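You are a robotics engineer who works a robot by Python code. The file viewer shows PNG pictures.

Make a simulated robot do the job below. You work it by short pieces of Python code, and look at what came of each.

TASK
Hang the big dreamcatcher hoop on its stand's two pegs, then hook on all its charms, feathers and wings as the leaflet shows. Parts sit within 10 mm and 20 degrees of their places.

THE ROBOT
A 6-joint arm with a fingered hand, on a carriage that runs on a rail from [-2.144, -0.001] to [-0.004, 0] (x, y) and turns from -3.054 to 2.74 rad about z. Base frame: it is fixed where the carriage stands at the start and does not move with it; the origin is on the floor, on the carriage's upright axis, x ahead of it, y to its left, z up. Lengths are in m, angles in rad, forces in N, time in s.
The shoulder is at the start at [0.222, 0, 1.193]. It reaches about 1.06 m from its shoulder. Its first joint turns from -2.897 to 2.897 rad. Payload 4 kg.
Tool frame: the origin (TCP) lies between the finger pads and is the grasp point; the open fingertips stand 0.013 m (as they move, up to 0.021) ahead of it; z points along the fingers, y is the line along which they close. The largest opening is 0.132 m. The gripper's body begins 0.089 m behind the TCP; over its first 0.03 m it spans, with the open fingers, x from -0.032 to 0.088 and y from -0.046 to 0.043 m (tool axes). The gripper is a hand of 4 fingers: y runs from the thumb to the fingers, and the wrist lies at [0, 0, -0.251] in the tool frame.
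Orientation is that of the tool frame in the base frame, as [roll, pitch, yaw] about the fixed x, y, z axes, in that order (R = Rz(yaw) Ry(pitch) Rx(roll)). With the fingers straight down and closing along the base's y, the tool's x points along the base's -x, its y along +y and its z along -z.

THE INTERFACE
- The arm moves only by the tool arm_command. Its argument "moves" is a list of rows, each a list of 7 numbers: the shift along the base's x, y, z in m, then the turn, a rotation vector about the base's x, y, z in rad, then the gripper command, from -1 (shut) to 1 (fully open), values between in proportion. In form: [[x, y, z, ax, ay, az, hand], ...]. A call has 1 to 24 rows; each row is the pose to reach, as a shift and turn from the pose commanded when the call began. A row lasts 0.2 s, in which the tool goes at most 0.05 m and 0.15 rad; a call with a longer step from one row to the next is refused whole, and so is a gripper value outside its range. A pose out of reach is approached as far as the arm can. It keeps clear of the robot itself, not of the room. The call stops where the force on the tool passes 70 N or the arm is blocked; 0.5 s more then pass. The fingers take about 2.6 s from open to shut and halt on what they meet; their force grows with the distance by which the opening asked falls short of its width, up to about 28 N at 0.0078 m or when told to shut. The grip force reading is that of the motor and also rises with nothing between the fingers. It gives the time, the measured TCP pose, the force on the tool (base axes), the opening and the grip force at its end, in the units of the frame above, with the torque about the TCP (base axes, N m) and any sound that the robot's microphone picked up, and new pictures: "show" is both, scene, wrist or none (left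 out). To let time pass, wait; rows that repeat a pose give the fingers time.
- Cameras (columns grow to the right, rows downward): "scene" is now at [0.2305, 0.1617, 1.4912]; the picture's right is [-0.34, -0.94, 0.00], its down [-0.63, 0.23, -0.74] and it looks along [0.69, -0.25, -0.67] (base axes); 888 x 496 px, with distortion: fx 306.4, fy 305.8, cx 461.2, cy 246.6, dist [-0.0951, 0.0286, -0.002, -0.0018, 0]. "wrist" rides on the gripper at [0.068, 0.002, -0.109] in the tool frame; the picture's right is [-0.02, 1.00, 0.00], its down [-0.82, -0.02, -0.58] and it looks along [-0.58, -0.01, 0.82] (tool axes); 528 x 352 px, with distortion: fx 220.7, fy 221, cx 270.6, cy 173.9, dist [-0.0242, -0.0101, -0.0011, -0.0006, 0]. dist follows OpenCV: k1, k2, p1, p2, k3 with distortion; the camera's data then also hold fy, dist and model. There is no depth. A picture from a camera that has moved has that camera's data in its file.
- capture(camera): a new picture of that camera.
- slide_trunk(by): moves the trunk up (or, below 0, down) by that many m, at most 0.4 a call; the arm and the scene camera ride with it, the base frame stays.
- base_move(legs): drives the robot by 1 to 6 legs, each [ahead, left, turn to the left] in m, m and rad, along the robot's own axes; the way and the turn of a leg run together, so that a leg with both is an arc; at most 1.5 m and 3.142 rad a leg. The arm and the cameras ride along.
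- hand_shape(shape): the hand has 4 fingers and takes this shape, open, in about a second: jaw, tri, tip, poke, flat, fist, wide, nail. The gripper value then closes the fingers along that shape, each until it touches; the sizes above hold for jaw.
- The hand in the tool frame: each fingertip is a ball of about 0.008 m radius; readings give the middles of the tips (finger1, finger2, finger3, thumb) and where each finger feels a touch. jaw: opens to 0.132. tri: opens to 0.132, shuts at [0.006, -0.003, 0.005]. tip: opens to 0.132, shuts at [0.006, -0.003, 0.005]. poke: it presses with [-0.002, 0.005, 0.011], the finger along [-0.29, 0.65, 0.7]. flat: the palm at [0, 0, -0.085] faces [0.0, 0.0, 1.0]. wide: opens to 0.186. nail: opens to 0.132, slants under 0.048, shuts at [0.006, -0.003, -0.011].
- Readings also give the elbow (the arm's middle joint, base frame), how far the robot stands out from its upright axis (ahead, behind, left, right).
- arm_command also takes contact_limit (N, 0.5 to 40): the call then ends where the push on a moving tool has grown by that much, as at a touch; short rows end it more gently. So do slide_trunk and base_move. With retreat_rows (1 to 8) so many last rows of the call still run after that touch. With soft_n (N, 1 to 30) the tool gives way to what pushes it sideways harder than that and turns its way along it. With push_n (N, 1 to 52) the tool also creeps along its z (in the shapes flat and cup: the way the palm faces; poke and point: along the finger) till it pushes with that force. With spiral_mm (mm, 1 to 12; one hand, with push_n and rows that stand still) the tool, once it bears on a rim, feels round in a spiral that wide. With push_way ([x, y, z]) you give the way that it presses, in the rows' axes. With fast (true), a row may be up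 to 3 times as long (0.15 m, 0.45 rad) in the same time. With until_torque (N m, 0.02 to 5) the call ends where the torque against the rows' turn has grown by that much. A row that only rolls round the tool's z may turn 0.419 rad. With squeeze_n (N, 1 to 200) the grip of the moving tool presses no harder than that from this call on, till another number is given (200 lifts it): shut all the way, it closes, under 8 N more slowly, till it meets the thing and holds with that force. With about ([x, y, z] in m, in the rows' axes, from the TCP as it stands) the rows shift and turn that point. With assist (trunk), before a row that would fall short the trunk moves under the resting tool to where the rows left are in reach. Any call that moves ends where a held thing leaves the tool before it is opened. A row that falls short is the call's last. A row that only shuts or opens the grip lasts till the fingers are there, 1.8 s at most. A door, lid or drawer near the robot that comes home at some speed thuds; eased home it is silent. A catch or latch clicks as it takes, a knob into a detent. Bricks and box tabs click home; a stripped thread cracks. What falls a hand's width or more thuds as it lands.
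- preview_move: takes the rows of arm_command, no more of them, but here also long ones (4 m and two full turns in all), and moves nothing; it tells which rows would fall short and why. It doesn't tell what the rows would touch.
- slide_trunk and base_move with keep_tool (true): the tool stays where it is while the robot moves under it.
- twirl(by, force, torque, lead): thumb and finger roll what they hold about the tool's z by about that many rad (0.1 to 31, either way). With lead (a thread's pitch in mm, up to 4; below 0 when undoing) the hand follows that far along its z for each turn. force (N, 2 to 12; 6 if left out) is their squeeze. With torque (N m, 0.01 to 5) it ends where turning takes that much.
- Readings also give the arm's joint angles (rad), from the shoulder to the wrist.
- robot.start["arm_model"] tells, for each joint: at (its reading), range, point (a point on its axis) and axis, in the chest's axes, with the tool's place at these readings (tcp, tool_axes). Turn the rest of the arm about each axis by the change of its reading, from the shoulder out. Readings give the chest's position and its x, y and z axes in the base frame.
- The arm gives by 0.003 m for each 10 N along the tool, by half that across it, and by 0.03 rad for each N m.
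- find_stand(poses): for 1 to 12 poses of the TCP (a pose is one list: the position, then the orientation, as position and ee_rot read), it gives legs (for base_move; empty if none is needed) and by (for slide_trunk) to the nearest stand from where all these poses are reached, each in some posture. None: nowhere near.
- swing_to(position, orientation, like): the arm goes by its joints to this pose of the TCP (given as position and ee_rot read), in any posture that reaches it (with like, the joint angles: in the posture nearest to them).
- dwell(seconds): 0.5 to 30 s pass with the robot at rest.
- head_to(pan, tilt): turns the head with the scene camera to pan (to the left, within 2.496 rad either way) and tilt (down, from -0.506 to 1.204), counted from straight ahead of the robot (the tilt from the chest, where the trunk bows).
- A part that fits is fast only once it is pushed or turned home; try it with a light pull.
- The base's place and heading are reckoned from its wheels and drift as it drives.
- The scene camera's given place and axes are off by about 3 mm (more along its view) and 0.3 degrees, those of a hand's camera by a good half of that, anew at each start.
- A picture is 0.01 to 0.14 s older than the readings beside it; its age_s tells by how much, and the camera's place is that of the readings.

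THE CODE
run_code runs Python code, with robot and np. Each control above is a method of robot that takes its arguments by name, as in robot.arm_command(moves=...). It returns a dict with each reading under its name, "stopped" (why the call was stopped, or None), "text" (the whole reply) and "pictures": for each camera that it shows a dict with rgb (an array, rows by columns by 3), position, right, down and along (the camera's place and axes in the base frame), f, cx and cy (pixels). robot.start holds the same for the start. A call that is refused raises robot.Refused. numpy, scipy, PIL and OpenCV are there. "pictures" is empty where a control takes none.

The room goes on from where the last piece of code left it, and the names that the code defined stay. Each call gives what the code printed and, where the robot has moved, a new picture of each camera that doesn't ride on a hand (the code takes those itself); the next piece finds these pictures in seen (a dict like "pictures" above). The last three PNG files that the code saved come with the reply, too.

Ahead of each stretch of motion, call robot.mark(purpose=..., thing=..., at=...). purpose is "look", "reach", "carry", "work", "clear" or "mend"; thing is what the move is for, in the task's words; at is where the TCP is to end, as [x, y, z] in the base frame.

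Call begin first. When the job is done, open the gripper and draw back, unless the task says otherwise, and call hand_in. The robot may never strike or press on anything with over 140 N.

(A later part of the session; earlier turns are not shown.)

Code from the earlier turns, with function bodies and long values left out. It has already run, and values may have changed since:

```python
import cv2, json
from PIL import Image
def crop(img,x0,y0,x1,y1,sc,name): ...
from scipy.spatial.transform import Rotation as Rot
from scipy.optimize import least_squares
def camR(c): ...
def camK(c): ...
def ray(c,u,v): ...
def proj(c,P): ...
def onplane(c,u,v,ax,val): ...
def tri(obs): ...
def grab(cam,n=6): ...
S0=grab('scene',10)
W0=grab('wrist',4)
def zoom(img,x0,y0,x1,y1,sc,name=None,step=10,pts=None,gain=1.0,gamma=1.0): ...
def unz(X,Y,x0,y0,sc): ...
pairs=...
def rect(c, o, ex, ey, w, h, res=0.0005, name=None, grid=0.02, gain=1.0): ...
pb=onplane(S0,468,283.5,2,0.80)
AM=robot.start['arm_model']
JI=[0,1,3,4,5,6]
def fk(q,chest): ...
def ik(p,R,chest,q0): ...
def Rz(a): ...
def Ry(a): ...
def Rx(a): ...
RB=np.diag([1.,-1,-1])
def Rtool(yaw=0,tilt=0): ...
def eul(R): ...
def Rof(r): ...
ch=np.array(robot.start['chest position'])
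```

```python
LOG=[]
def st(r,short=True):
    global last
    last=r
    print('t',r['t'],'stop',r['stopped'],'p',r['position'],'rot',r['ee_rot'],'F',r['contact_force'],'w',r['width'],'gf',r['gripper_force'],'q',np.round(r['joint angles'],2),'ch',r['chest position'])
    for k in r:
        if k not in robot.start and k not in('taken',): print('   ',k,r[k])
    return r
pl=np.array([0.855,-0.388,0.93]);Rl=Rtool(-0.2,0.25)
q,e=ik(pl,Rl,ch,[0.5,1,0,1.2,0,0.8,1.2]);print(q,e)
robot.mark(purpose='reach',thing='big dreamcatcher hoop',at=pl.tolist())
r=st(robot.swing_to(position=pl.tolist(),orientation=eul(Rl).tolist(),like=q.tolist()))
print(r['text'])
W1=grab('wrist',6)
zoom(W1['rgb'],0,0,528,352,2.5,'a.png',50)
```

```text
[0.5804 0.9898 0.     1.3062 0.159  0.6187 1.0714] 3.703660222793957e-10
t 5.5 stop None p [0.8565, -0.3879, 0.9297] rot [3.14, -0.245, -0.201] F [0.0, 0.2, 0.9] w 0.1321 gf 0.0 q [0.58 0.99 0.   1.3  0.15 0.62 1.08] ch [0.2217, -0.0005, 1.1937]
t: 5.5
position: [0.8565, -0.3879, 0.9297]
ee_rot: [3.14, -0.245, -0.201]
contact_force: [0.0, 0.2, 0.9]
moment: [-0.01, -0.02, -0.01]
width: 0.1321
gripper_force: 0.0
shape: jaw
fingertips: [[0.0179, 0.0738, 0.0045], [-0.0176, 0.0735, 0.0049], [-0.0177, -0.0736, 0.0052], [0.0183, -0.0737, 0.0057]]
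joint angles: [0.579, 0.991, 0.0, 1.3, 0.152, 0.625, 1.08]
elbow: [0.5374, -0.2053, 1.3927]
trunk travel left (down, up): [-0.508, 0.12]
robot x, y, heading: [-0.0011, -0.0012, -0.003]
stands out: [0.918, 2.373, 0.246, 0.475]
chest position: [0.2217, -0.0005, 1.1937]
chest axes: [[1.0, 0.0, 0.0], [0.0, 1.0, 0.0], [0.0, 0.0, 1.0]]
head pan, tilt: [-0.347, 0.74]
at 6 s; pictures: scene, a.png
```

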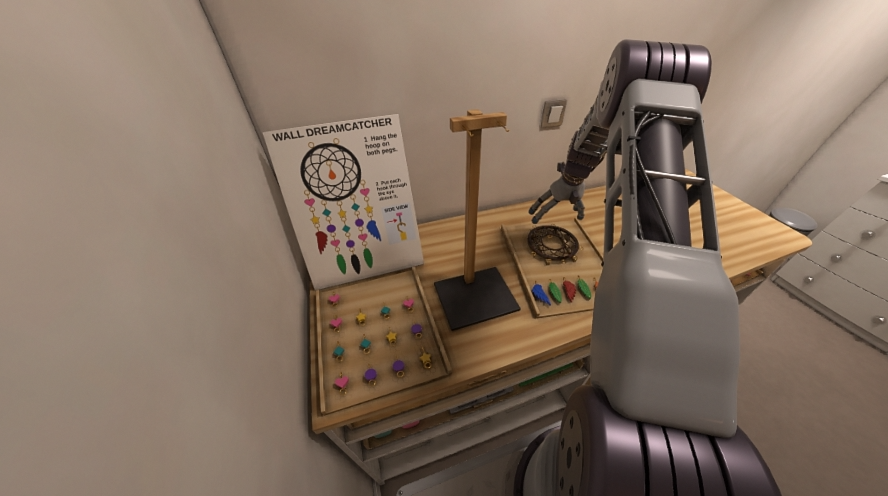

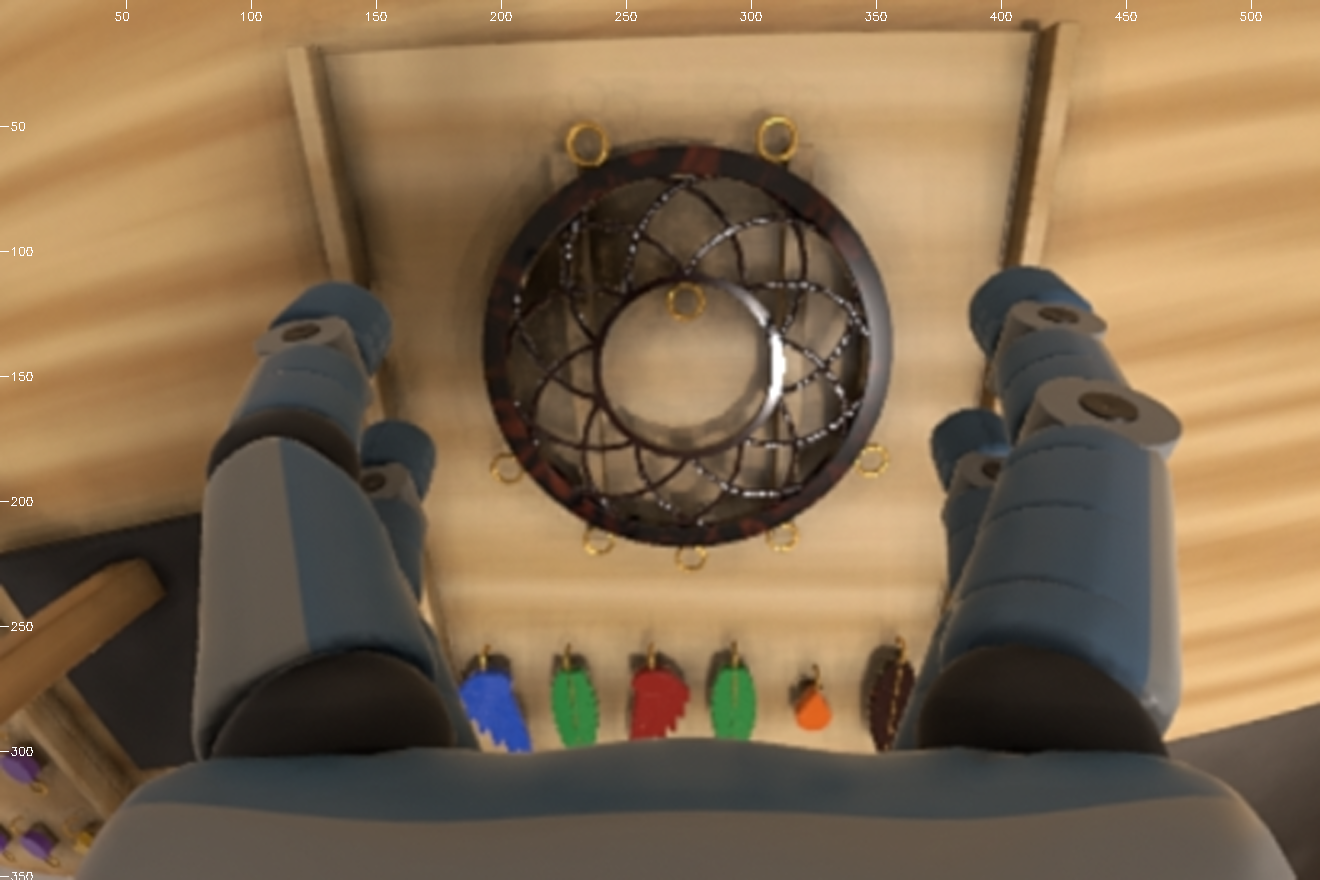

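```python
S1=grab('scene',8)
zoom(W1['rgb'],180,35,370,240,5.5,'a.png',10,gamma=0.7)
zoom(W1['rgb'],175,245,380,305,7,'b.png',10,gamma=0.8)
zoom(S1['rgb'],510,150,620,280,8,'c.png',10,gamma=0.7)
```

```text
at 6 s; pictures: a.png, b.png, c.png
```

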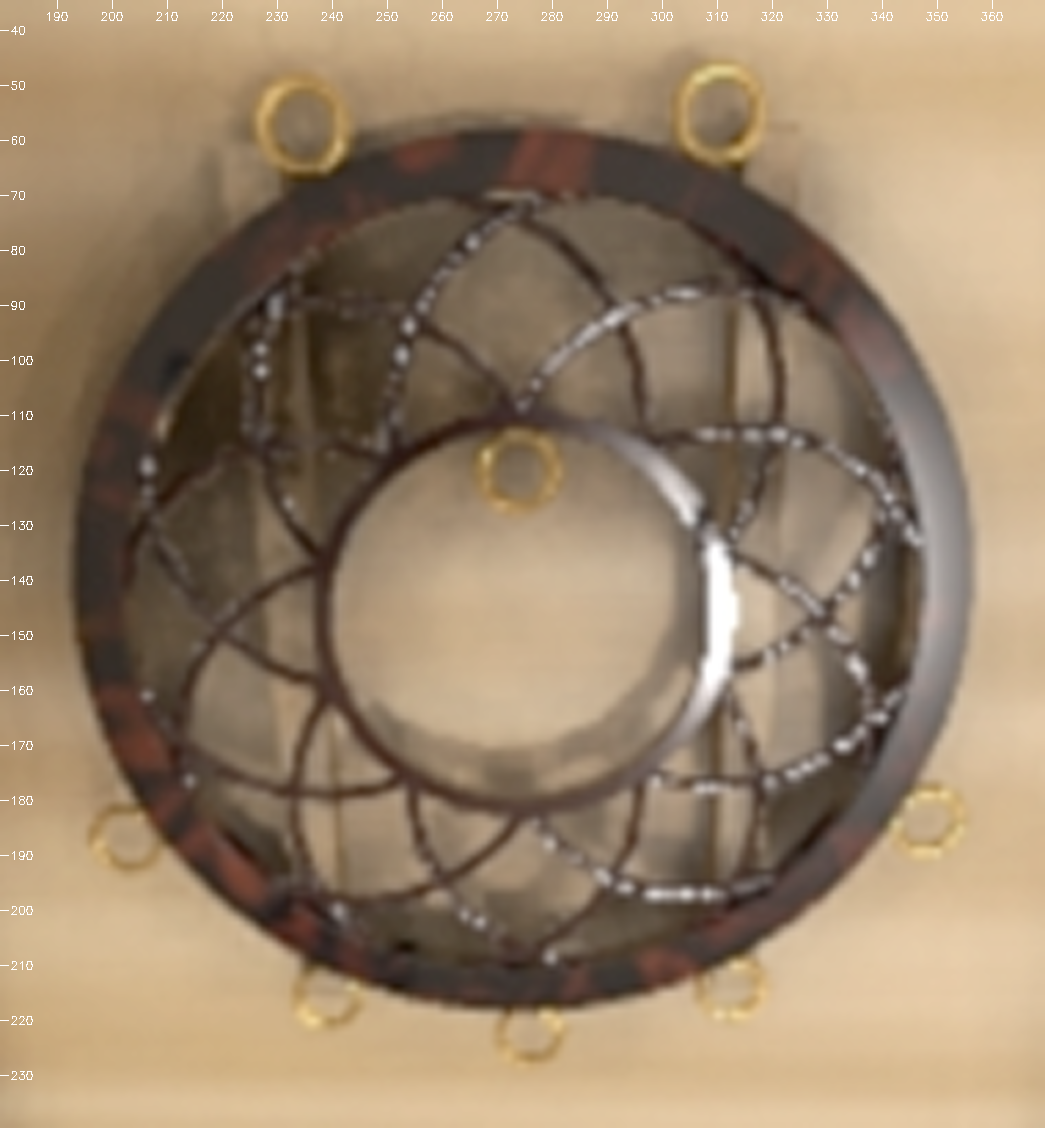

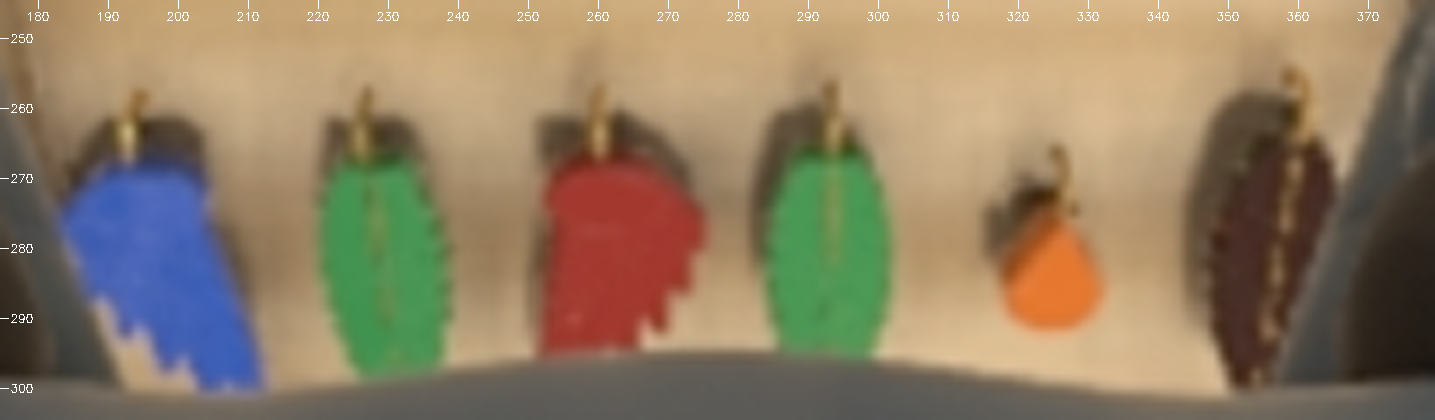

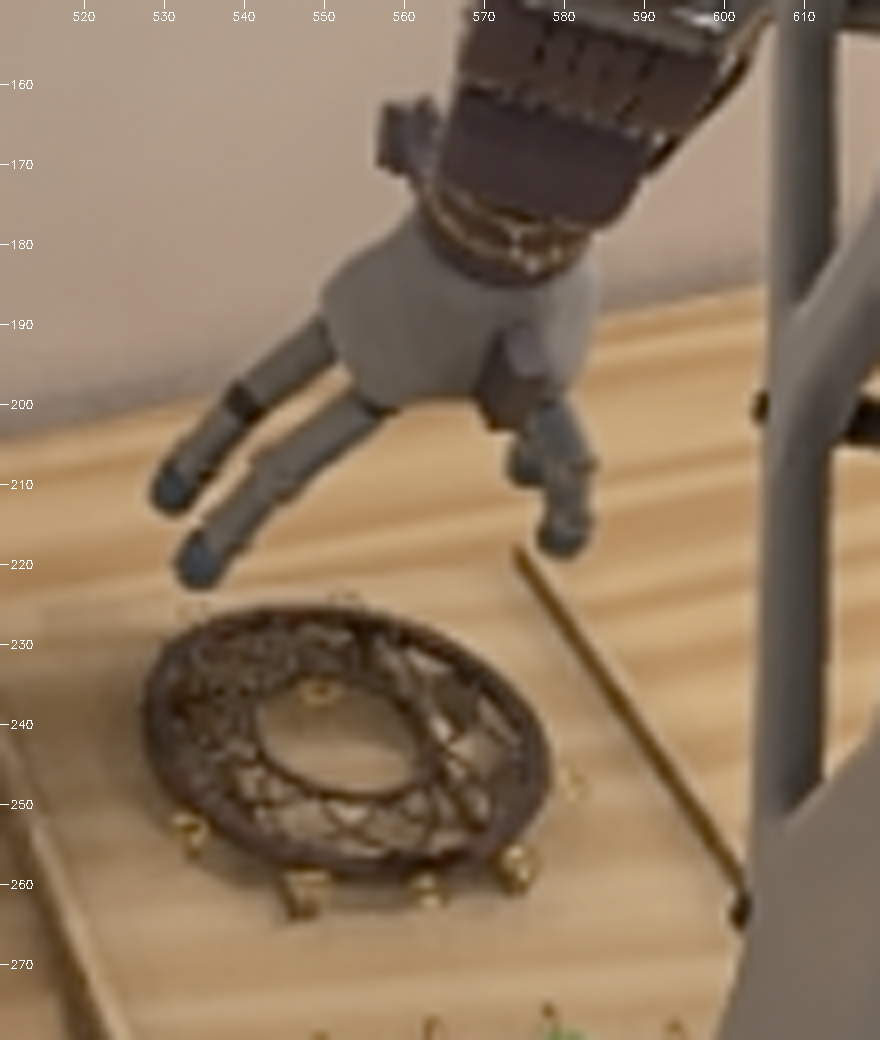

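```python
u1=lambda X,Y:unz(X,Y,180,35,5.5)
E1={'tl':u1(303,125),'tr':u1(720,113),'c':u1(518,470),'e1':u1(127,837),'e2':u1(326,993),'e3':u1(529,1032),'e4':u1(733,987),'e5':u1(929,820)}
uS=lambda X,Y:unz(X,Y,490,205,8); uW=lambda X,Y:unz(X,Y,245,150,8)
ES={'c':uS(481,252),'e1':uS(348,390),'e2':uS(472,445),'e3':uS(588,452),'e4':uS(678,420),'e5':uS(733,345)}
for k in ES: print(k,*tri([(W1,*E1[k]),(S0,*ES[k])]))
print('hoopc',*tri([(W1,*u1(522,610)),(S0,*uS(497,297)),(W0,*uW(410,660))]))
print('drop',*tri([(W1,*unz(1052,280,175,245,7)),(S0,*uS(868,648)),(W0,*uW(362,280))]))
for z in (0.81,0.815,0.82):
    E={k:onplane(W1,*v,2,z) for k,v in E1.items()}
    print(z,{k:v[:2].round(4).tolist() for k,v in E.items()}, np.linalg.norm(E['tl']-E['tr']),np.arctan2(*(E['tl']-E['tr'])[:2]))
rect(W1,[0.96,-0.27,0.82],[0,-1,0],[-1,0,0],0.23,0.23,0.00022,'a.png',0.02,1.2)
```

```text
c [ 0.8658 -0.3907  0.8226] [array([-2.23, -1.08]), array([0.75, 0.11])]
e1 [ 0.8108 -0.2943  0.8217] [array([-2.09, -0.91]), array([0.77, 0.25])]
e2 [ 0.766  -0.3247  0.8227] [array([-2.22, -0.98]), array([0.95, 0.13])]
e3 [ 0.7469 -0.3658  0.8233] [array([-2.31, -1.04]), array([ 1.02, -0.02])]
e4 [ 0.7493 -0.4108  0.8241] [array([-3.1 , -1.33]), array([ 1.27, -0.19])]
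e5 [ 0.7787 -0.4571  0.8245] [array([-2.32, -0.84]), array([ 0.82, -0.2 ])]
hoopc [ 0.84   -0.385   0.8196] [array([-2.78, -1.79]), array([1.25, 0.24]), array([0.2, 0.1])]
drop [ 0.6266 -0.4111  0.818 ] [array([-1.95, -1.62]), array([1.52, 0.25]), array([0.28, 0.58])]
0.81 {'tl': [0.9304, -0.3683], 'tr': [0.9156, -0.4413], 'c': [0.8626, -0.3924], 'e1': [0.8048, -0.2912], 'e2': [0.7569, -0.323], 'e3': [0.7361, -0.3666], 'e4': [0.7375, -0.4151], 'e5': [0.7696, -0.4635]} 0.07450922593916708 0.20067707665586873
0.815 {'tl': [0.9297, -0.3689], 'tr': [0.9151, -0.4404], 'c': [0.8632, -0.3925], 'e1': [0.8067, -0.2934], 'e2': [0.7597, -0.3245], 'e3': [0.7394, -0.3672], 'e4': [0.7407, -0.4148], 'e5': [0.7721, -0.4622]} 0.07297231946352425 0.20067707665586954
0.82 {'tl': [0.9289, -0.3695], 'tr': [0.9147, -0.4395], 'c': [0.8639, -0.3926], 'e1': [0.8085, -0.2956], 'e2': [0.7626, -0.3261], 'e3': [0.7427, -0.3678], 'e4': [0.744, -0.4144], 'e5': [0.7747, -0.4608]} 0.07143541298788139 0.20067707665586887
at 6 s; pictures: a.png
```

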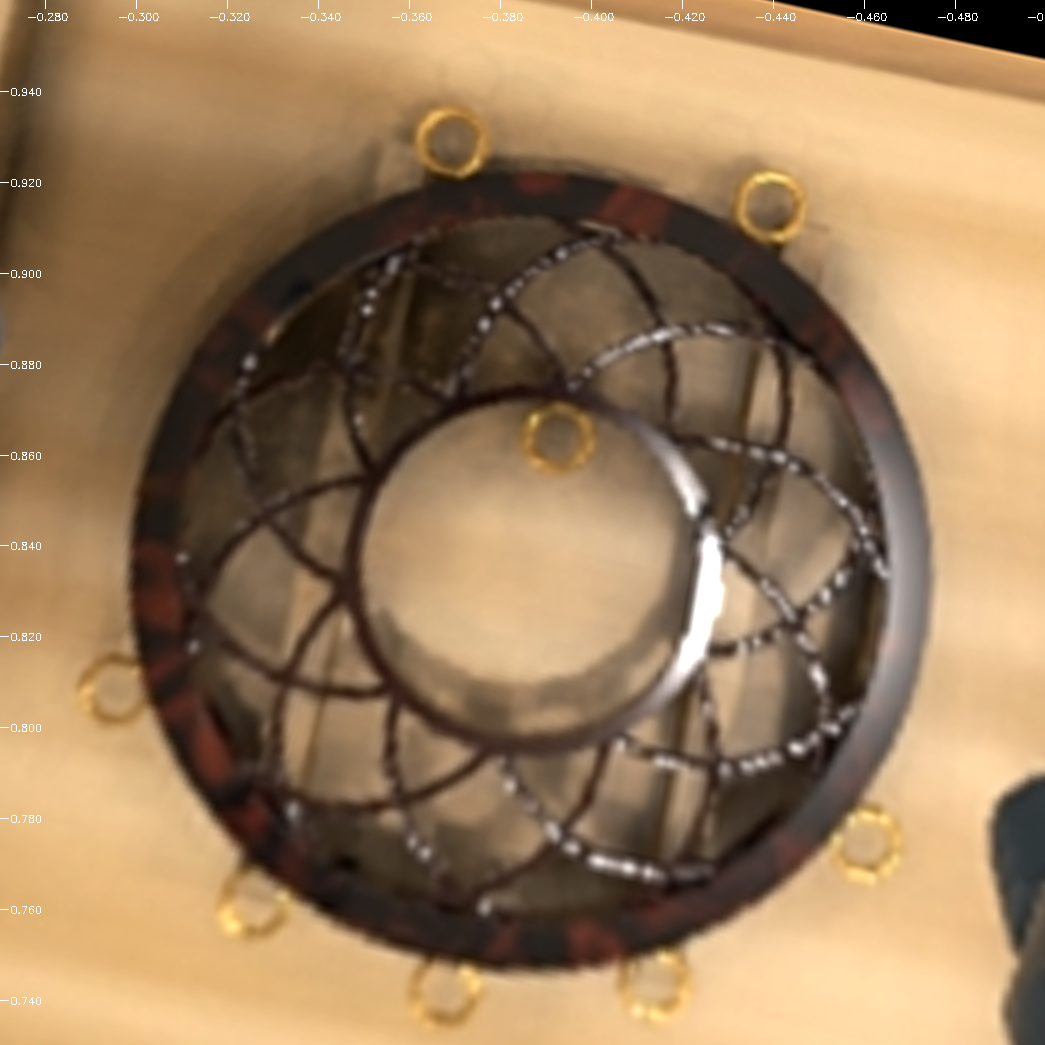

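```python
HAND=[1.0]
def cur(): return np.array(last['position'],float),Rof(last)
CMD={'p':pl.copy(),'R':Rl.copy()}
def rows_to(wps,hand=None,vmax=0.04,wmax=0.12,ease=True,nmin=1):
    """wps: list of (p,R[,hand]); smooth timing along the polyline; rows relative to CMD"""
    P=[CMD['p']]+[np.array(w[0],float) for w in wps]; Rs=[CMD['R']]+[w[1] for w in wps]
    H=[HAND[0]]
    for w in wps: H.append(w[2] if len(w)>2 and w[2] is not None else (hand if hand is not None else H[-1]))
    L=[max(np.linalg.norm(P[i+1]-P[i])/vmax,np.linalg.norm(Rot.from_matrix(Rs[i+1]@Rs[i].T).as_rotvec())/wmax,1e-6) for i in range(len(wps))]
    S=np.r_[0,np.cumsum(L)];T=S[-1]
    n=max(nmin,int(np.ceil(T+(1.0 if ease and T>1.5 else 0))))
    w=np.ones(n)
    if ease and n>2: w[0]=w[-1]=0.5
    s=np.cumsum(w)/w.sum()*T
    out=[]
    for x in s:
        i=min(np.searchsorted(S,x-1e-9)-1,len(L)-1);i=max(i,0);a=np.clip((x-S[i])/L[i],0,1)
        p=P[i]+a*(P[i+1]-P[i]);R=Rot.from_rotvec(a*Rot.from_matrix(Rs[i+1]@Rs[i].T).as_rotvec()).as_matrix()@Rs[i]
        out.append((p,R,H[i]+a*(H[i+1]-H[i])))
    return out
def send(seq,quiet=False,**kw):
    global last
    r=None
    nch=int(np.ceil(len(seq)/24));sz=int(np.ceil(len(seq)/nch))
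    for k in range(0,len(seq),sz):
        part=seq[k:k+sz]
        rows=[[*(p-CMD['p']),*Rot.from_matrix(R@CMD['R'].T).as_rotvec(),float(np.clip(h,-1,1))] for p,R,h in part]
        r=robot.arm_command(moves=[[float(x) for x in row] for row in rows],**kw); last=r
        HAND[0]=part[-1][2]
        if r['stopped']:
            CMD['p'],CMD['R']=cur(); print('STOPPED',r['stopped']); break
        CMD['p'],CMD['R']=part[-1][0].copy(),part[-1][1].copy()
    if not quiet: st(r); print('   cmd',CMD['p'],'err',(cur()[0]-CMD['p']).round(4),Rot.from_matrix(cur()[1]@CMD['R'].T).as_rotvec().round(3))
    return r
def go(p,R=None,hand=None,vmax=0.04,wmax=0.12,nmin=1,quiet=False,**kw):
    return send(rows_to([(p,CMD['R'] if R is None else R)],hand,vmax,wmax,nmin=nmin),quiet=quiet,**kw)
E={k:onplane(W1,*v,2,0.82) for k,v in E1.items()}
hc=np.array([0.96-570*0.00022,-0.27-533*0.00022,0.82]);print(hc)
robot.mark(purpose='reach',thing='big dreamcatcher hoop',at=[0.836,-0.387,0.826])
r=st(robot.hand_shape(shape='wide'));print(r['fingertips'])
r=go([0.836,-0.387,0.875],Rtool(-0.2,0),1.0,vmax=0.02)
W2=grab('wrist',6)
zoom(W2['rgb'],0,0,528,352,2.5,'a.png',50)
```

```text
[ 0.8346 -0.3873  0.82  ]
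t 6.4 stop None p [0.8562, -0.388, 0.9298] rot [3.14, -0.245, -0.199] F [0.0, 0.1, 0.1] w 0.1858 gf 0.0 q [0.58 0.99 0.   1.3  0.15 0.62 1.08] ch [0.2217, -0.0005, 1.1937]
[[0.0186, 0.1022, -0.0121], [-0.0184, 0.1021, -0.0129], [-0.0179, -0.1024, -0.0115], [0.018, -0.1013, -0.0138]]
t 7.7 stop None p [0.8359, -0.3871, 0.8746] rot [3.14, 0.001, -0.198] F [0.4, 0.7, 0.4] w 0.1858 gf 0.0 q [0.56 1.16 0.   1.08 0.   0.9  1.21] ch [0.2216, -0.0005, 1.1938]
    joints allow a turn about the tool's z of [1.745, -4.189]
   cmd [ 0.836 -0.387  0.875] err [-0.0001 -0.0001 -0.0004] [-0.001  0.001  0.002]
at 8 s; pictures: scene, a.png
```

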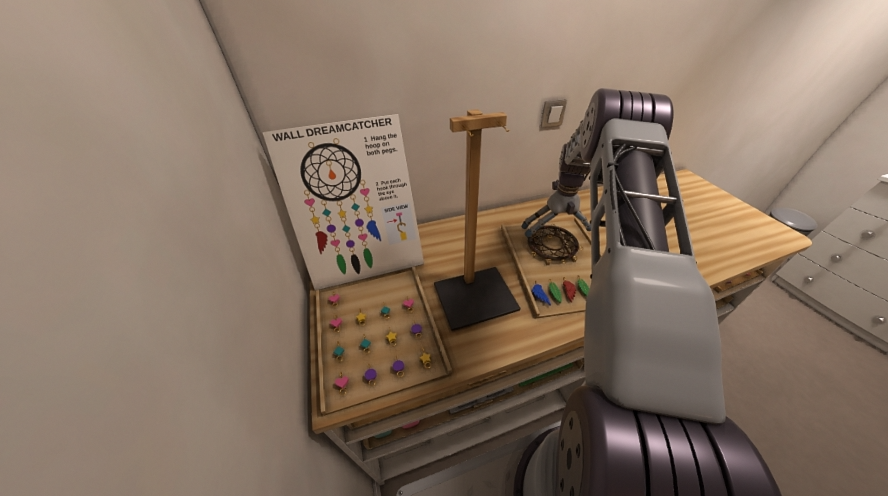

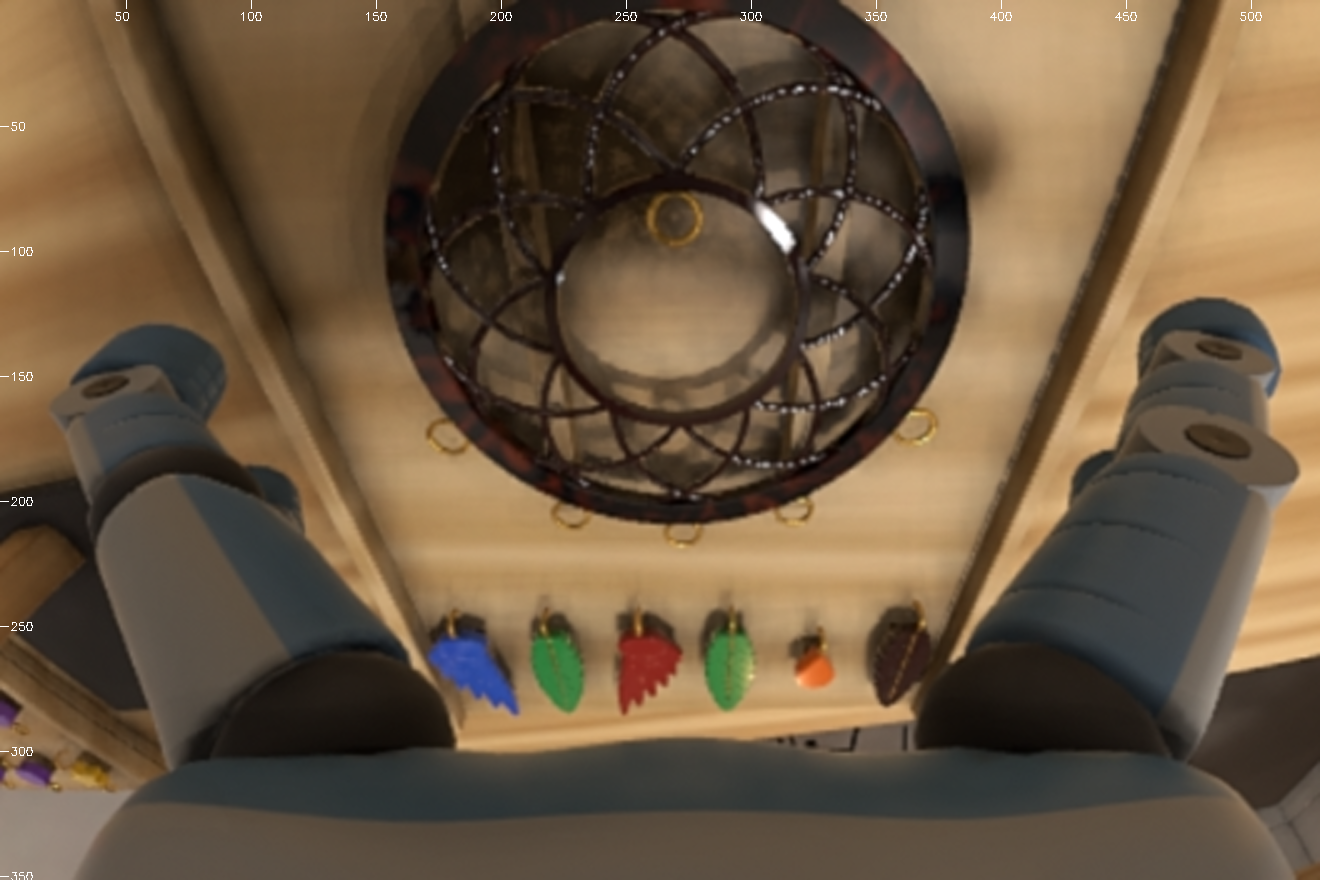

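```python
zoom(W2['rgb'],145,0,400,230,4.5,'a.png',10,gamma=0.6)
S2=grab('scene',8)
zoom(S2['rgb'],505,170,615,280,8,'b.png',10,gamma=0.7)
from scipy.ndimage import map_coordinates, gaussian_filter
def samp(img,uv): return map_coordinates(img,[uv[:,1],uv[:,0]],order=1,mode='nearest')
def gold(rgb):
    f=rgb.astype(np.float32); return (f[...,0]+f[...,1])/2-f[...,2]
def ringpts(C,a,b,r,n=48,th=None):
    t=np.linspace(0,2*np.pi,n,endpoint=False) if th is None else th
    return np.array(C)+r*(np.cos(t)[:,None]*np.array(a)+np.sin(t)[:,None]*np.array(b))
from scipy.optimize import minimize
def fitring(c,C0,a,b,r=0.007,img=None,fixr=False,dr=0.002,th=None):
    G=gaussian_filter(gold(c['rgb']) if img is None else img,0.5);a=np.array(a,float);b=np.array(b,float)
    def f(x):
        C=C0+x[0]*1e-3*a+x[1]*1e-3*b; rr=r if fixr else r+x[2]*1e-3
        return -(samp(G,proj(c,ringpts(C,a,b,rr,th=th))).mean()-0.5*samp(G,proj(c,ringpts(C,a,b,rr+dr,th=th))).mean()-0.5*samp(G,proj(c,ringpts(C,a,b,rr-dr,th=th))).mean())
    best=min(((f([i,j,0]),i,j) for i in np.arange(-3,3.1,1) for j in np.arange(-3,3.1,1)))
    x0=np.array([best[1],best[2],0.]);s=minimize(f,x0,method='Nelder-Mead',options=dict(initial_simplex=np.vstack([x0,x0+0.5*np.eye(3)]),xatol=0.01,fatol=0.001))
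    return C0+s.x[0]*1e-3*a+s.x[1]*1e-3*b, r+(0 if fixr else s.x[2]*1e-3), -s.fun
X,Y,Z=np.eye(3)
for k in E:
    C1,r1,s1=fitring(W1,E[k],X,Y)
    if k in('tl','tr'): print(k,C1,r1,s1);E[k]=C1;continue
    C2,r2,s2=fitring(W2,E[k],X,Y)
    P,res=tri([(W1,*proj(W1,C1)[0]),(W2,*proj(W2,C2)[0])])
    print(k,C1,round(r1,4),C2,round(r2,4),'tri',P,res);E[k]=C1
```

```text
tl [ 0.9288 -0.3694  0.82  ] 0.006639742770265864 21.779401779174805
tr [ 0.9146 -0.4394  0.82  ] 0.006669987304180898 22.674606323242188
c [ 0.8636 -0.3926  0.82  ] 0.0065 [ 0.8624 -0.3919  0.82  ] 0.0068 tri [ 0.8652 -0.3927  0.8317] [array([-0.12, -0.01]), array([0.18, 0.02])]
e1 [ 0.8075 -0.295   0.82  ] 0.0064 [ 0.8056 -0.2935  0.82  ] 0.0065 tri [ 0.8104 -0.2986  0.828 ] [array([0.11, 0.06]), array([-0.16, -0.07])]
e2 [ 0.761 -0.326  0.82 ] 0.0064 [ 0.7583 -0.3247  0.82  ] 0.0066 tri [ 0.766  -0.3288  0.8287] [array([0.05, 0.01]), array([-0.06, -0.01])]
e3 [ 0.7411 -0.368   0.82  ] 0.0064 [ 0.7381 -0.367   0.82  ] 0.0063 tri [ 0.7472 -0.3691  0.8292] [array([-0.08, -0.  ]), array([0.1, 0. ])]
e4 [ 0.7433 -0.4142  0.82  ] 0.0064 [ 0.7406 -0.4142  0.82  ] 0.0063 tri [ 0.7486 -0.4136  0.8281] [array([-0.02,  0.  ]), array([ 0.02, -0.  ])]
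e5 [ 0.7742 -0.4606  0.82  ] 0.0065 [ 0.7721 -0.4607  0.82  ] 0.0066 tri [ 0.7778 -0.4584  0.8271] [array([-0.22,  0.1 ]), array([ 0.31, -0.11])]
at 8 s; pictures: a.png, b.png
```

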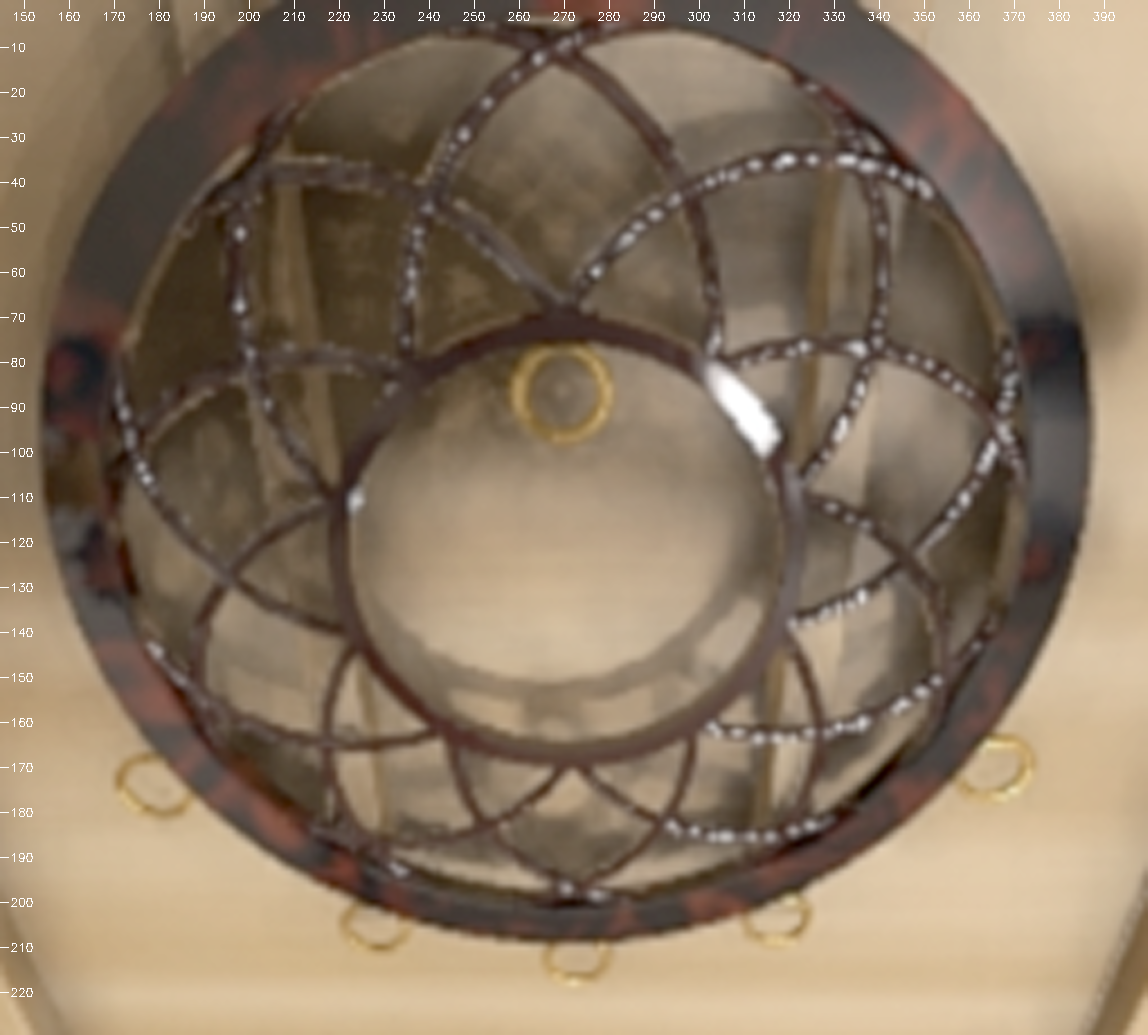

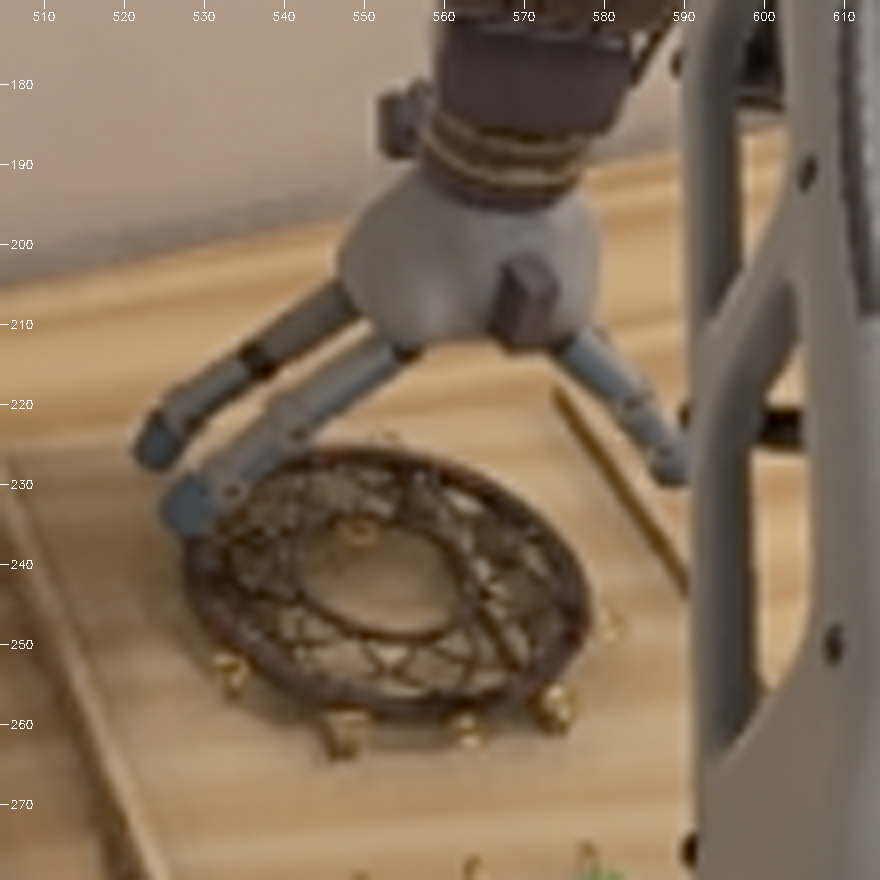

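```python
VIEWS={'W0':W0,'W1':W1,'W2':W2}
def edgepts(c,C,r0,r1,ths,img,sign=1,a=X,b=Y):
    out=[]
    for t in ths:
        rr=np.linspace(r0,r1,81);P=np.array(C)+rr[:,None]*(np.cos(t)*a+np.sin(t)*b);uv=proj(c,P)
        if uv[:,1].min()<1 or uv[:,1].max()>img.shape[0]-2: continue
        g=np.gradient(gaussian_filter(samp(img,uv),2))*sign;i=np.argmax(g);out.append(uv[i])
    return np.array(out)
ths=np.linspace(0,2*np.pi,90,endpoint=False)
def lumY(c): f=c['rgb'].astype(np.float32); return f[...,1]+ (f[...,0]-f[...,2])
EP={n:edgepts(c,[0.837,-0.387,0.83],0.079,0.091,ths,lumY(c)) for n,c in(('W1',W1),('W2',W2))}
def f(x):
    o=[]
    for n,uv in EP.items():
        for u,v in uv: P=onplane(VIEWS[n],u,v,2,x[2]);o.append((np.hypot(P[0]-x[0],P[1]-x[1])-x[3])*1e3)
    return o
s=least_squares(f,[0.837,-0.387,0.83,0.085],loss='soft_l1',f_scale=0.2);print(s.x,np.median(np.abs(s.fun)))
for zz in (0.824,0.828):
  Ez={k:onplane(W1,*proj(W1,v)[0],2,zz) for k,v in E.items()}
  pts=np.array([Ez[k][:2] for k in('e1','e2','e3','e4','e5')])
  s2=least_squares(lambda x:np.hypot(*(pts-x[:2]).T)-x[2],[0.837,-0.387,0.093]);print(zz,s2.x,s2.fun)
  Rh=Rz(-0.2);print({k:(Rh.T@(v-np.r_[s2.x[:2],zz]))[:2].round(4).tolist() for k,v in Ez.items()})
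for zz in (0.828,0.832,0.836):
  for n,uv in EP.items():
    pts=np.array([onplane(VIEWS[n],u,v,2,zz)[:2] for u,v in uv]);s2=least_squares(lambda x:1e3*(np.hypot(*(pts-x[:2]).T)-x[2]),[0.837,-0.387,0.093],loss='soft_l1',f_scale=0.2);print(zz,n,s2.x)
```

```text
[ 0.8368 -0.3869  0.8299  0.0845] 0.28660916044948026
0.824 [ 0.836  -0.3869  0.0941] [ 0. -0.  0. -0. -0.]
{'tl': [0.087, 0.035], 'tr': [0.087, -0.0352], 'c': [0.0287, -0.0001], 'e1': [-0.0444, 0.0829], 'e2': [-0.0831, 0.044], 'e3': [-0.0941, -0.0003], 'e4': [-0.0829, -0.0444], 'e5': [-0.0441, -0.0831]}
0.828 [ 0.837  -0.3871  0.0924] [ 0. -0.  0. -0. -0.]
{'tl': [0.0855, 0.0344], 'tr': [0.0855, -0.0346], 'c': [0.0282, -0.0001], 'e1': [-0.0436, 0.0815], 'e2': [-0.0817, 0.0432], 'e3': [-0.0924, -0.0003], 'e4': [-0.0815, -0.0436], 'e5': [-0.0434, -0.0816]}
0.828 W1 [ 0.8364 -0.387   0.0853]
0.828 W2 [ 0.8356 -0.3865  0.0852]
0.832 W1 [ 0.8375 -0.3872  0.0838]
0.832 W2 [ 0.8373 -0.3869  0.083 ]
0.836 W1 [ 0.8385 -0.3874  0.0822]
0.836 W2 [ 0.839  -0.3872  0.0809]
at 8 s; pictures: none, as the robot has not moved
```

```python
def toolcam(c,r):
    p=np.array(r['position']);R=Rof(r);d=dict(c)
    d['position']=R.T@(np.array(c['position'])-p)
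    for k in('right','down','along'): d[k]=R.T@np.array(c[k])
    return d
T2=toolcam(W2,last);print({k:T2[k] for k in('position','right','down','along')})
T0=toolcam(W0,robot.start);print({k:T0[k] for k in('position','right','down','along')})
for nm,(u,v),xx in[('th dist',(105/2.5,384/2.5),0.026),('f1 dist',(1220/2.5,347/2.5),0.026),('f1 mid',(1220/2.5,439/2.5),0.028)]:
    print('wide',nm,onplane(T2,u,v,0,xx))
for nm,(u,v),xx in[('th dist',(302/2.5,331/2.5),0.026),('f1 dist',(1059/2.5,315/2.5),0.026),('f1 mid',(1108/2.5,405/2.5),0.028)]:
    print('jaw',nm,onplane(T2,u,v,0,xx))
def sphere_outline(c,C,r,n=40):
    d=np.array(C)-c['position'];d/=np.linalg.norm(d);a=np.cross(d,[0,1,0.1]);a/=np.linalg.norm(a);b=np.cross(d,a)
    return proj(c,ringpts(C,a,b,r,n))
pts=np.vstack([sphere_outline(T2,t,0.008) for t in last['fingertips']])
a=zoom(W2['rgb'],0,110,140,230,5,None,10,pts=pts,gamma=0.6);b=zoom(W2['rgb'],388,110,528,230,5,None,10,pts=pts,gamma=0.6)
pts=np.vstack([sphere_outline(T2,t,0.008) for t in robot.start['fingertips']])
a2=zoom(W1['rgb'],70,95,210,215,5,None,10,pts=pts,gamma=0.6);b2=zoom(W1['rgb'],350,95,490,215,5,None,10,pts=pts,gamma=0.6)
Image.fromarray(np.vstack([np.hstack([a,b]),np.hstack([a2,b2])])).save('a.png')
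```

```text
{'position': array([ 0.067 ,  0.0014, -0.1093]), 'right': array([-0.0259,  0.9997,  0.001 ]), 'down': array([-0.8163, -0.0205, -0.5773]), 'along': array([-0.5771, -0.0157,  0.8166])}
{'position': array([ 0.0695,  0.0018, -0.1103]), 'right': array([-0.0246,  0.9997, -0.0021]), 'down': array([-0.8145, -0.0213, -0.5798]), 'along': array([-0.5796, -0.0125,  0.8148])}
wide th dist [ 0.026  -0.0936 -0.0336]
wide f1 dist [ 0.026   0.0899 -0.0296]
wide f1 mid [ 0.028   0.0658 -0.0574]
jaw th dist [ 0.026  -0.0696 -0.0153]
jaw f1 dist [ 0.026   0.0699 -0.0161]
jaw f1 mid [ 0.028   0.0567 -0.0494]
at 8 s; pictures: a.png
```

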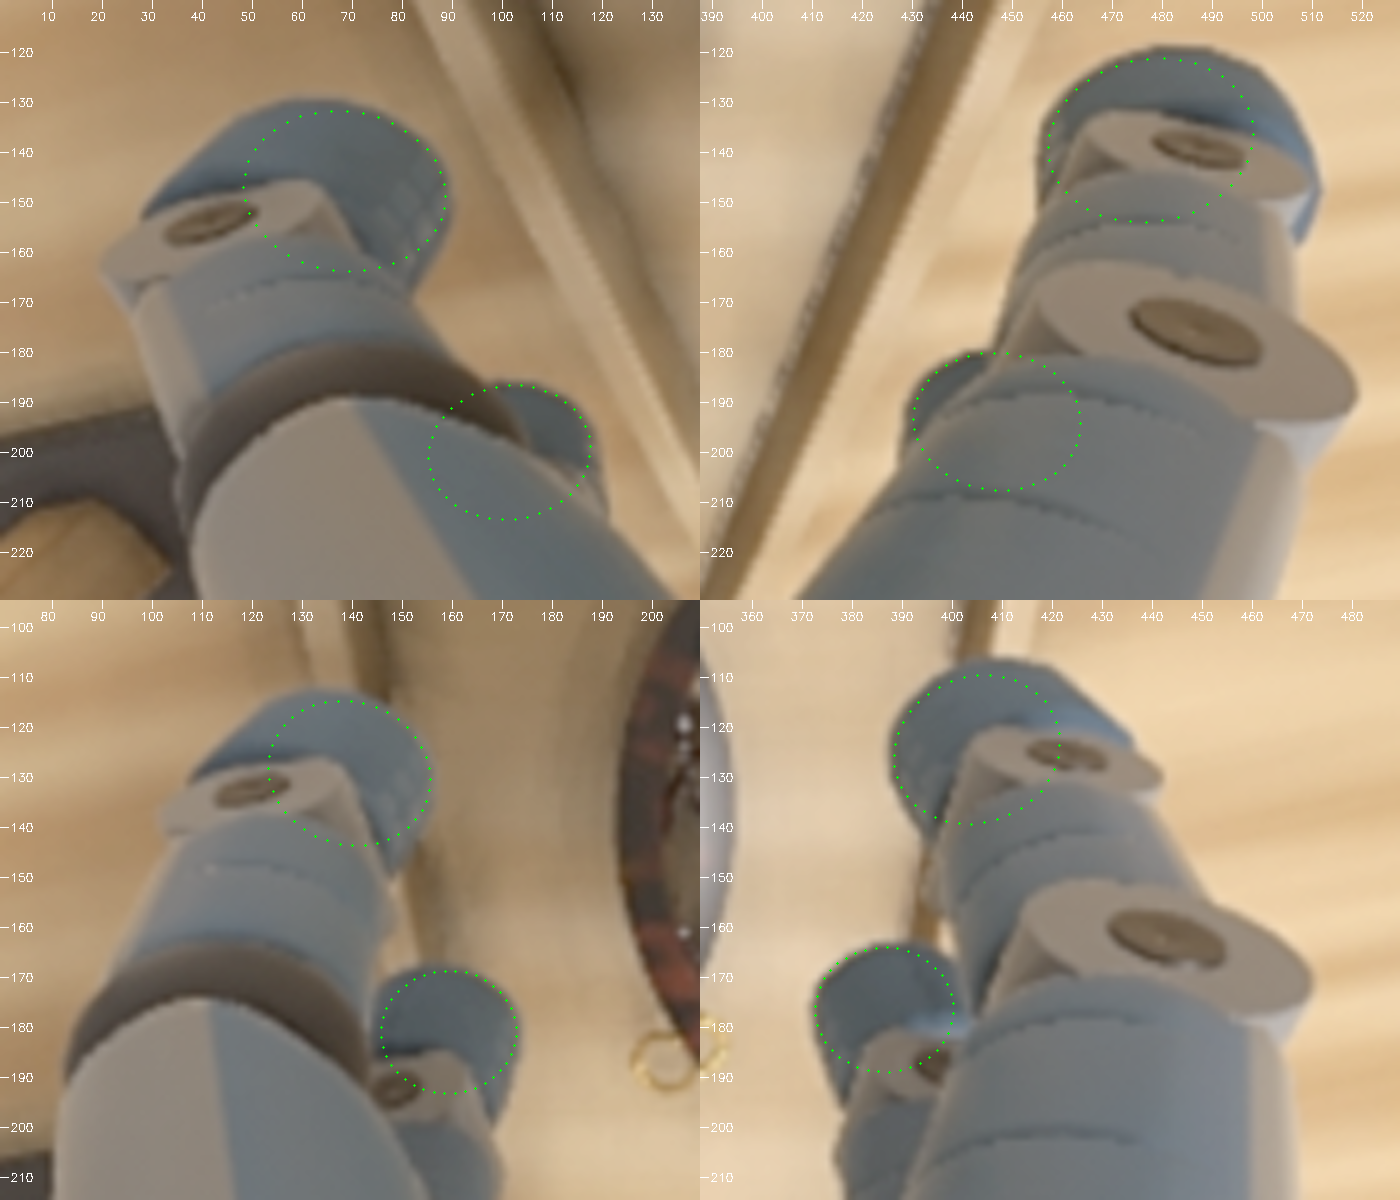

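```python
TC=[T0,T2]
r=go([0.8368,-0.3870,0.820],Rtool(-0.2,0),1.0,vmax=0.015)
W3=grab('wrist',4);TC.append(toolcam(W3,last));VIEWS['W3']=W3;R3=dict(last)
r=go(CMD['p'],None,-1.0,squeeze_n=12)
print(r['text'])
W4=grab('wrist',4);TC.append(toolcam(W4,last));VIEWS['W4']=W4
Image.fromarray(np.vstack([zoom(W3['rgb'],0,0,528,300,2,None,50,gamma=0.6),zoom(W4['rgb'],0,0,528,300,2,None,50,gamma=0.6)])).save('a.png')
for t in TC: print(t['position'],t['along'])
```

```text
t 9.0 stop None p [0.8362, -0.3866, 0.8195] rot [3.14, 0.001, -0.198] F [0.2, 0.2, -0.4] w 0.1858 gf 0.0 q [0.56 1.25 0.   1.03 0.   0.86 1.21] ch [0.2217, -0.0005, 1.1937]
    joints allow a turn about the tool's z of [1.745, -4.189]
   cmd [ 0.8368 -0.387   0.82  ] err [-0.0006  0.0004 -0.0005] [-0.001  0.001  0.002]
t 10.6 stop None p [0.8372, -0.3868, 0.8213] rot [3.138, -0.001, -0.199] F [-0.6, -0.4, 3.1] w 0.1658 gf 12.1 q [ 0.56  1.25  0.    1.03 -0.    0.86  1.21] ch [0.2216, -0.0005, 1.1938]
    mean force [-0.06, -0.42, 1.04]
    touch [[0.017, 0.0818, -0.01], [-0.0168, 0.0829, -0.0093], [-0.0176, -0.0835, -0.0104], [0.0169, -0.0828, -0.01]]
    joints allow a turn about the tool's z of [1.745, -4.189]
   cmd [ 0.8368 -0.387   0.82  ] err [0.0004 0.0002 0.0013] [-0.004 -0.     0.001]
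t: 10.6
position: [0.8372, -0.3868, 0.8213]
ee_rot: [3.138, -0.001, -0.199]
contact_force: [-0.6, -0.4, 3.1]
mean force: [-0.06, -0.42, 1.04]
moment: [-0.09, 0.04, 0.04]
width: 0.1658
gripper_force: 12.1
shape: wide
fingertips: [[0.0175, 0.0874, -0.0042], [-0.0173, 0.0886, -0.0051], [-0.018, -0.0895, -0.0065], [0.0191, -0.0891, -0.0051]]
touch: [[0.017, 0.0818, -0.01], [-0.0168, 0.0829, -0.0093], [-0.0176, -0.0835, -0.0104], [0.0169, -0.0828, -0.01]]
joint angles: [0.562, 1.253, 0.0, 1.031, -0.003, 0.855, 1.21]
elbow: [0.5755, -0.2228, 1.2903]
joints allow a turn about the tool's z of: [1.745, -4.189]
trunk travel left (down, up): [-0.508, 0.12]
robot x, y, heading: [-0.0011, -0.0012, -0.003]
stands out: [0.932, 2.373, 0.246, 0.488]
chest position: [0.2216, -0.0005, 1.1938]
chest axes: [[1.0, -0.0001, 0.0001], [0.0001, 1.0, 0.0], [-0.0001, 0.0, 1.0]]
head pan, tilt: [-0.347, 0.74]
[ 0.0695  0.0018 -0.1103] [-0.5796 -0.0125  0.8148]
[ 0.067   0.0014 -0.1093] [-0.5771 -0.0157  0.8166]
[ 0.068   0.0017 -0.1096] [-0.5752 -0.0176  0.8178]
[ 0.0687  0.0041 -0.1099] [-0.5768 -0.0121  0.8169]
at 11 s; pictures: scene, a.png
```

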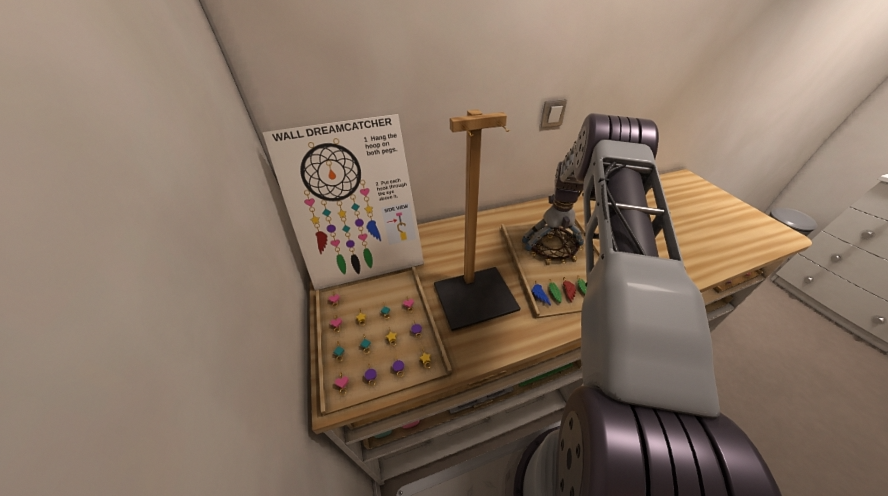

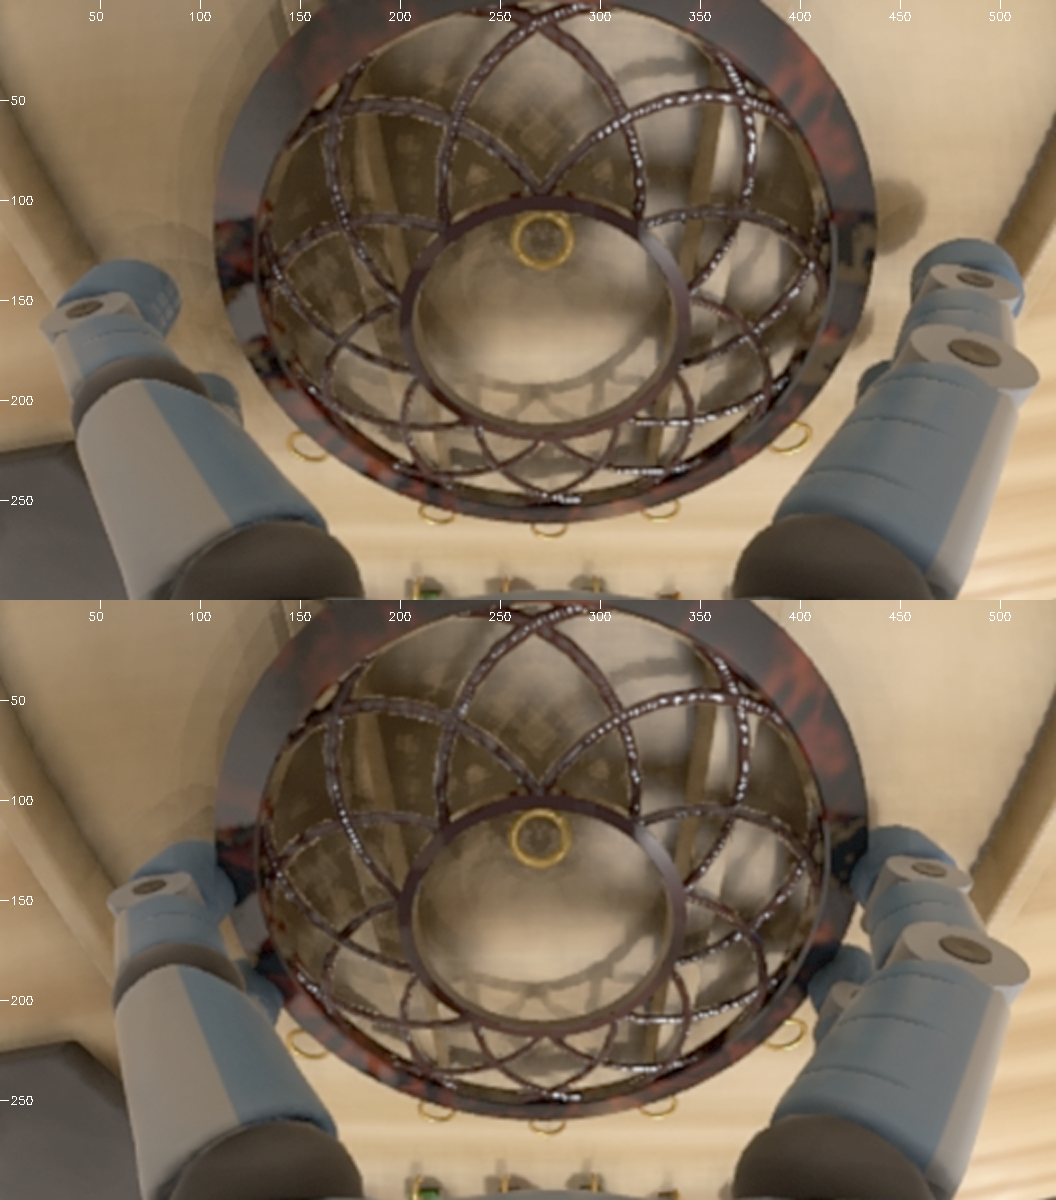

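```python
robot.mark(purpose='carry',thing='big dreamcatcher hoop',at=[0.73,-0.07,1.195])
p0=CMD['p'].copy();R0=CMD['R'].copy()
seq=[(p0+[dx,0,dz],R0,-1.0) for dx,dz in[(0,0.004),(0,0.012),(0,0.026),(-0.002,0.046),(-0.006,0.07),(-0.011,0.09),(-0.015,0.10)]]
r=send(seq)
print(r['fingertips'],r['moment'])
W5=grab('wrist',4);TC.append(toolcam(W5,last));VIEWS['W5']=W5
zoom(W5['rgb'],0,0,528,300,2.4,'a.png',50,gamma=0.6)
```

```text
t 12.5 stop None p [0.8225, -0.3876, 0.9196] rot [3.141, -0.003, -0.2] F [-0.2, -0.1, -0.4] w 0.1656 gf 11.9 q [0.57 1.06 0.   1.16 0.   0.92 1.2 ] ch [0.2218, -0.0005, 1.1937]
    touch [[0.0167, 0.0828, -0.0079], [-0.0161, 0.0826, -0.0095], [-0.017, -0.0843, -0.0093], [0.0172, -0.083, -0.0103]]
    joints allow a turn about the tool's z of [1.745, -4.189]
   cmd [ 0.8218 -0.387   0.92  ] err [ 0.0007 -0.0006 -0.0004] [-0.001 -0.003 -0.   ]
[[0.0175, 0.0874, -0.0042], [-0.0173, 0.0886, -0.0051], [-0.0183, -0.0898, -0.0054], [0.0191, -0.0891, -0.0051]] [0.01, 0.0, 0.02]
at 12 s; pictures: scene, a.png
```

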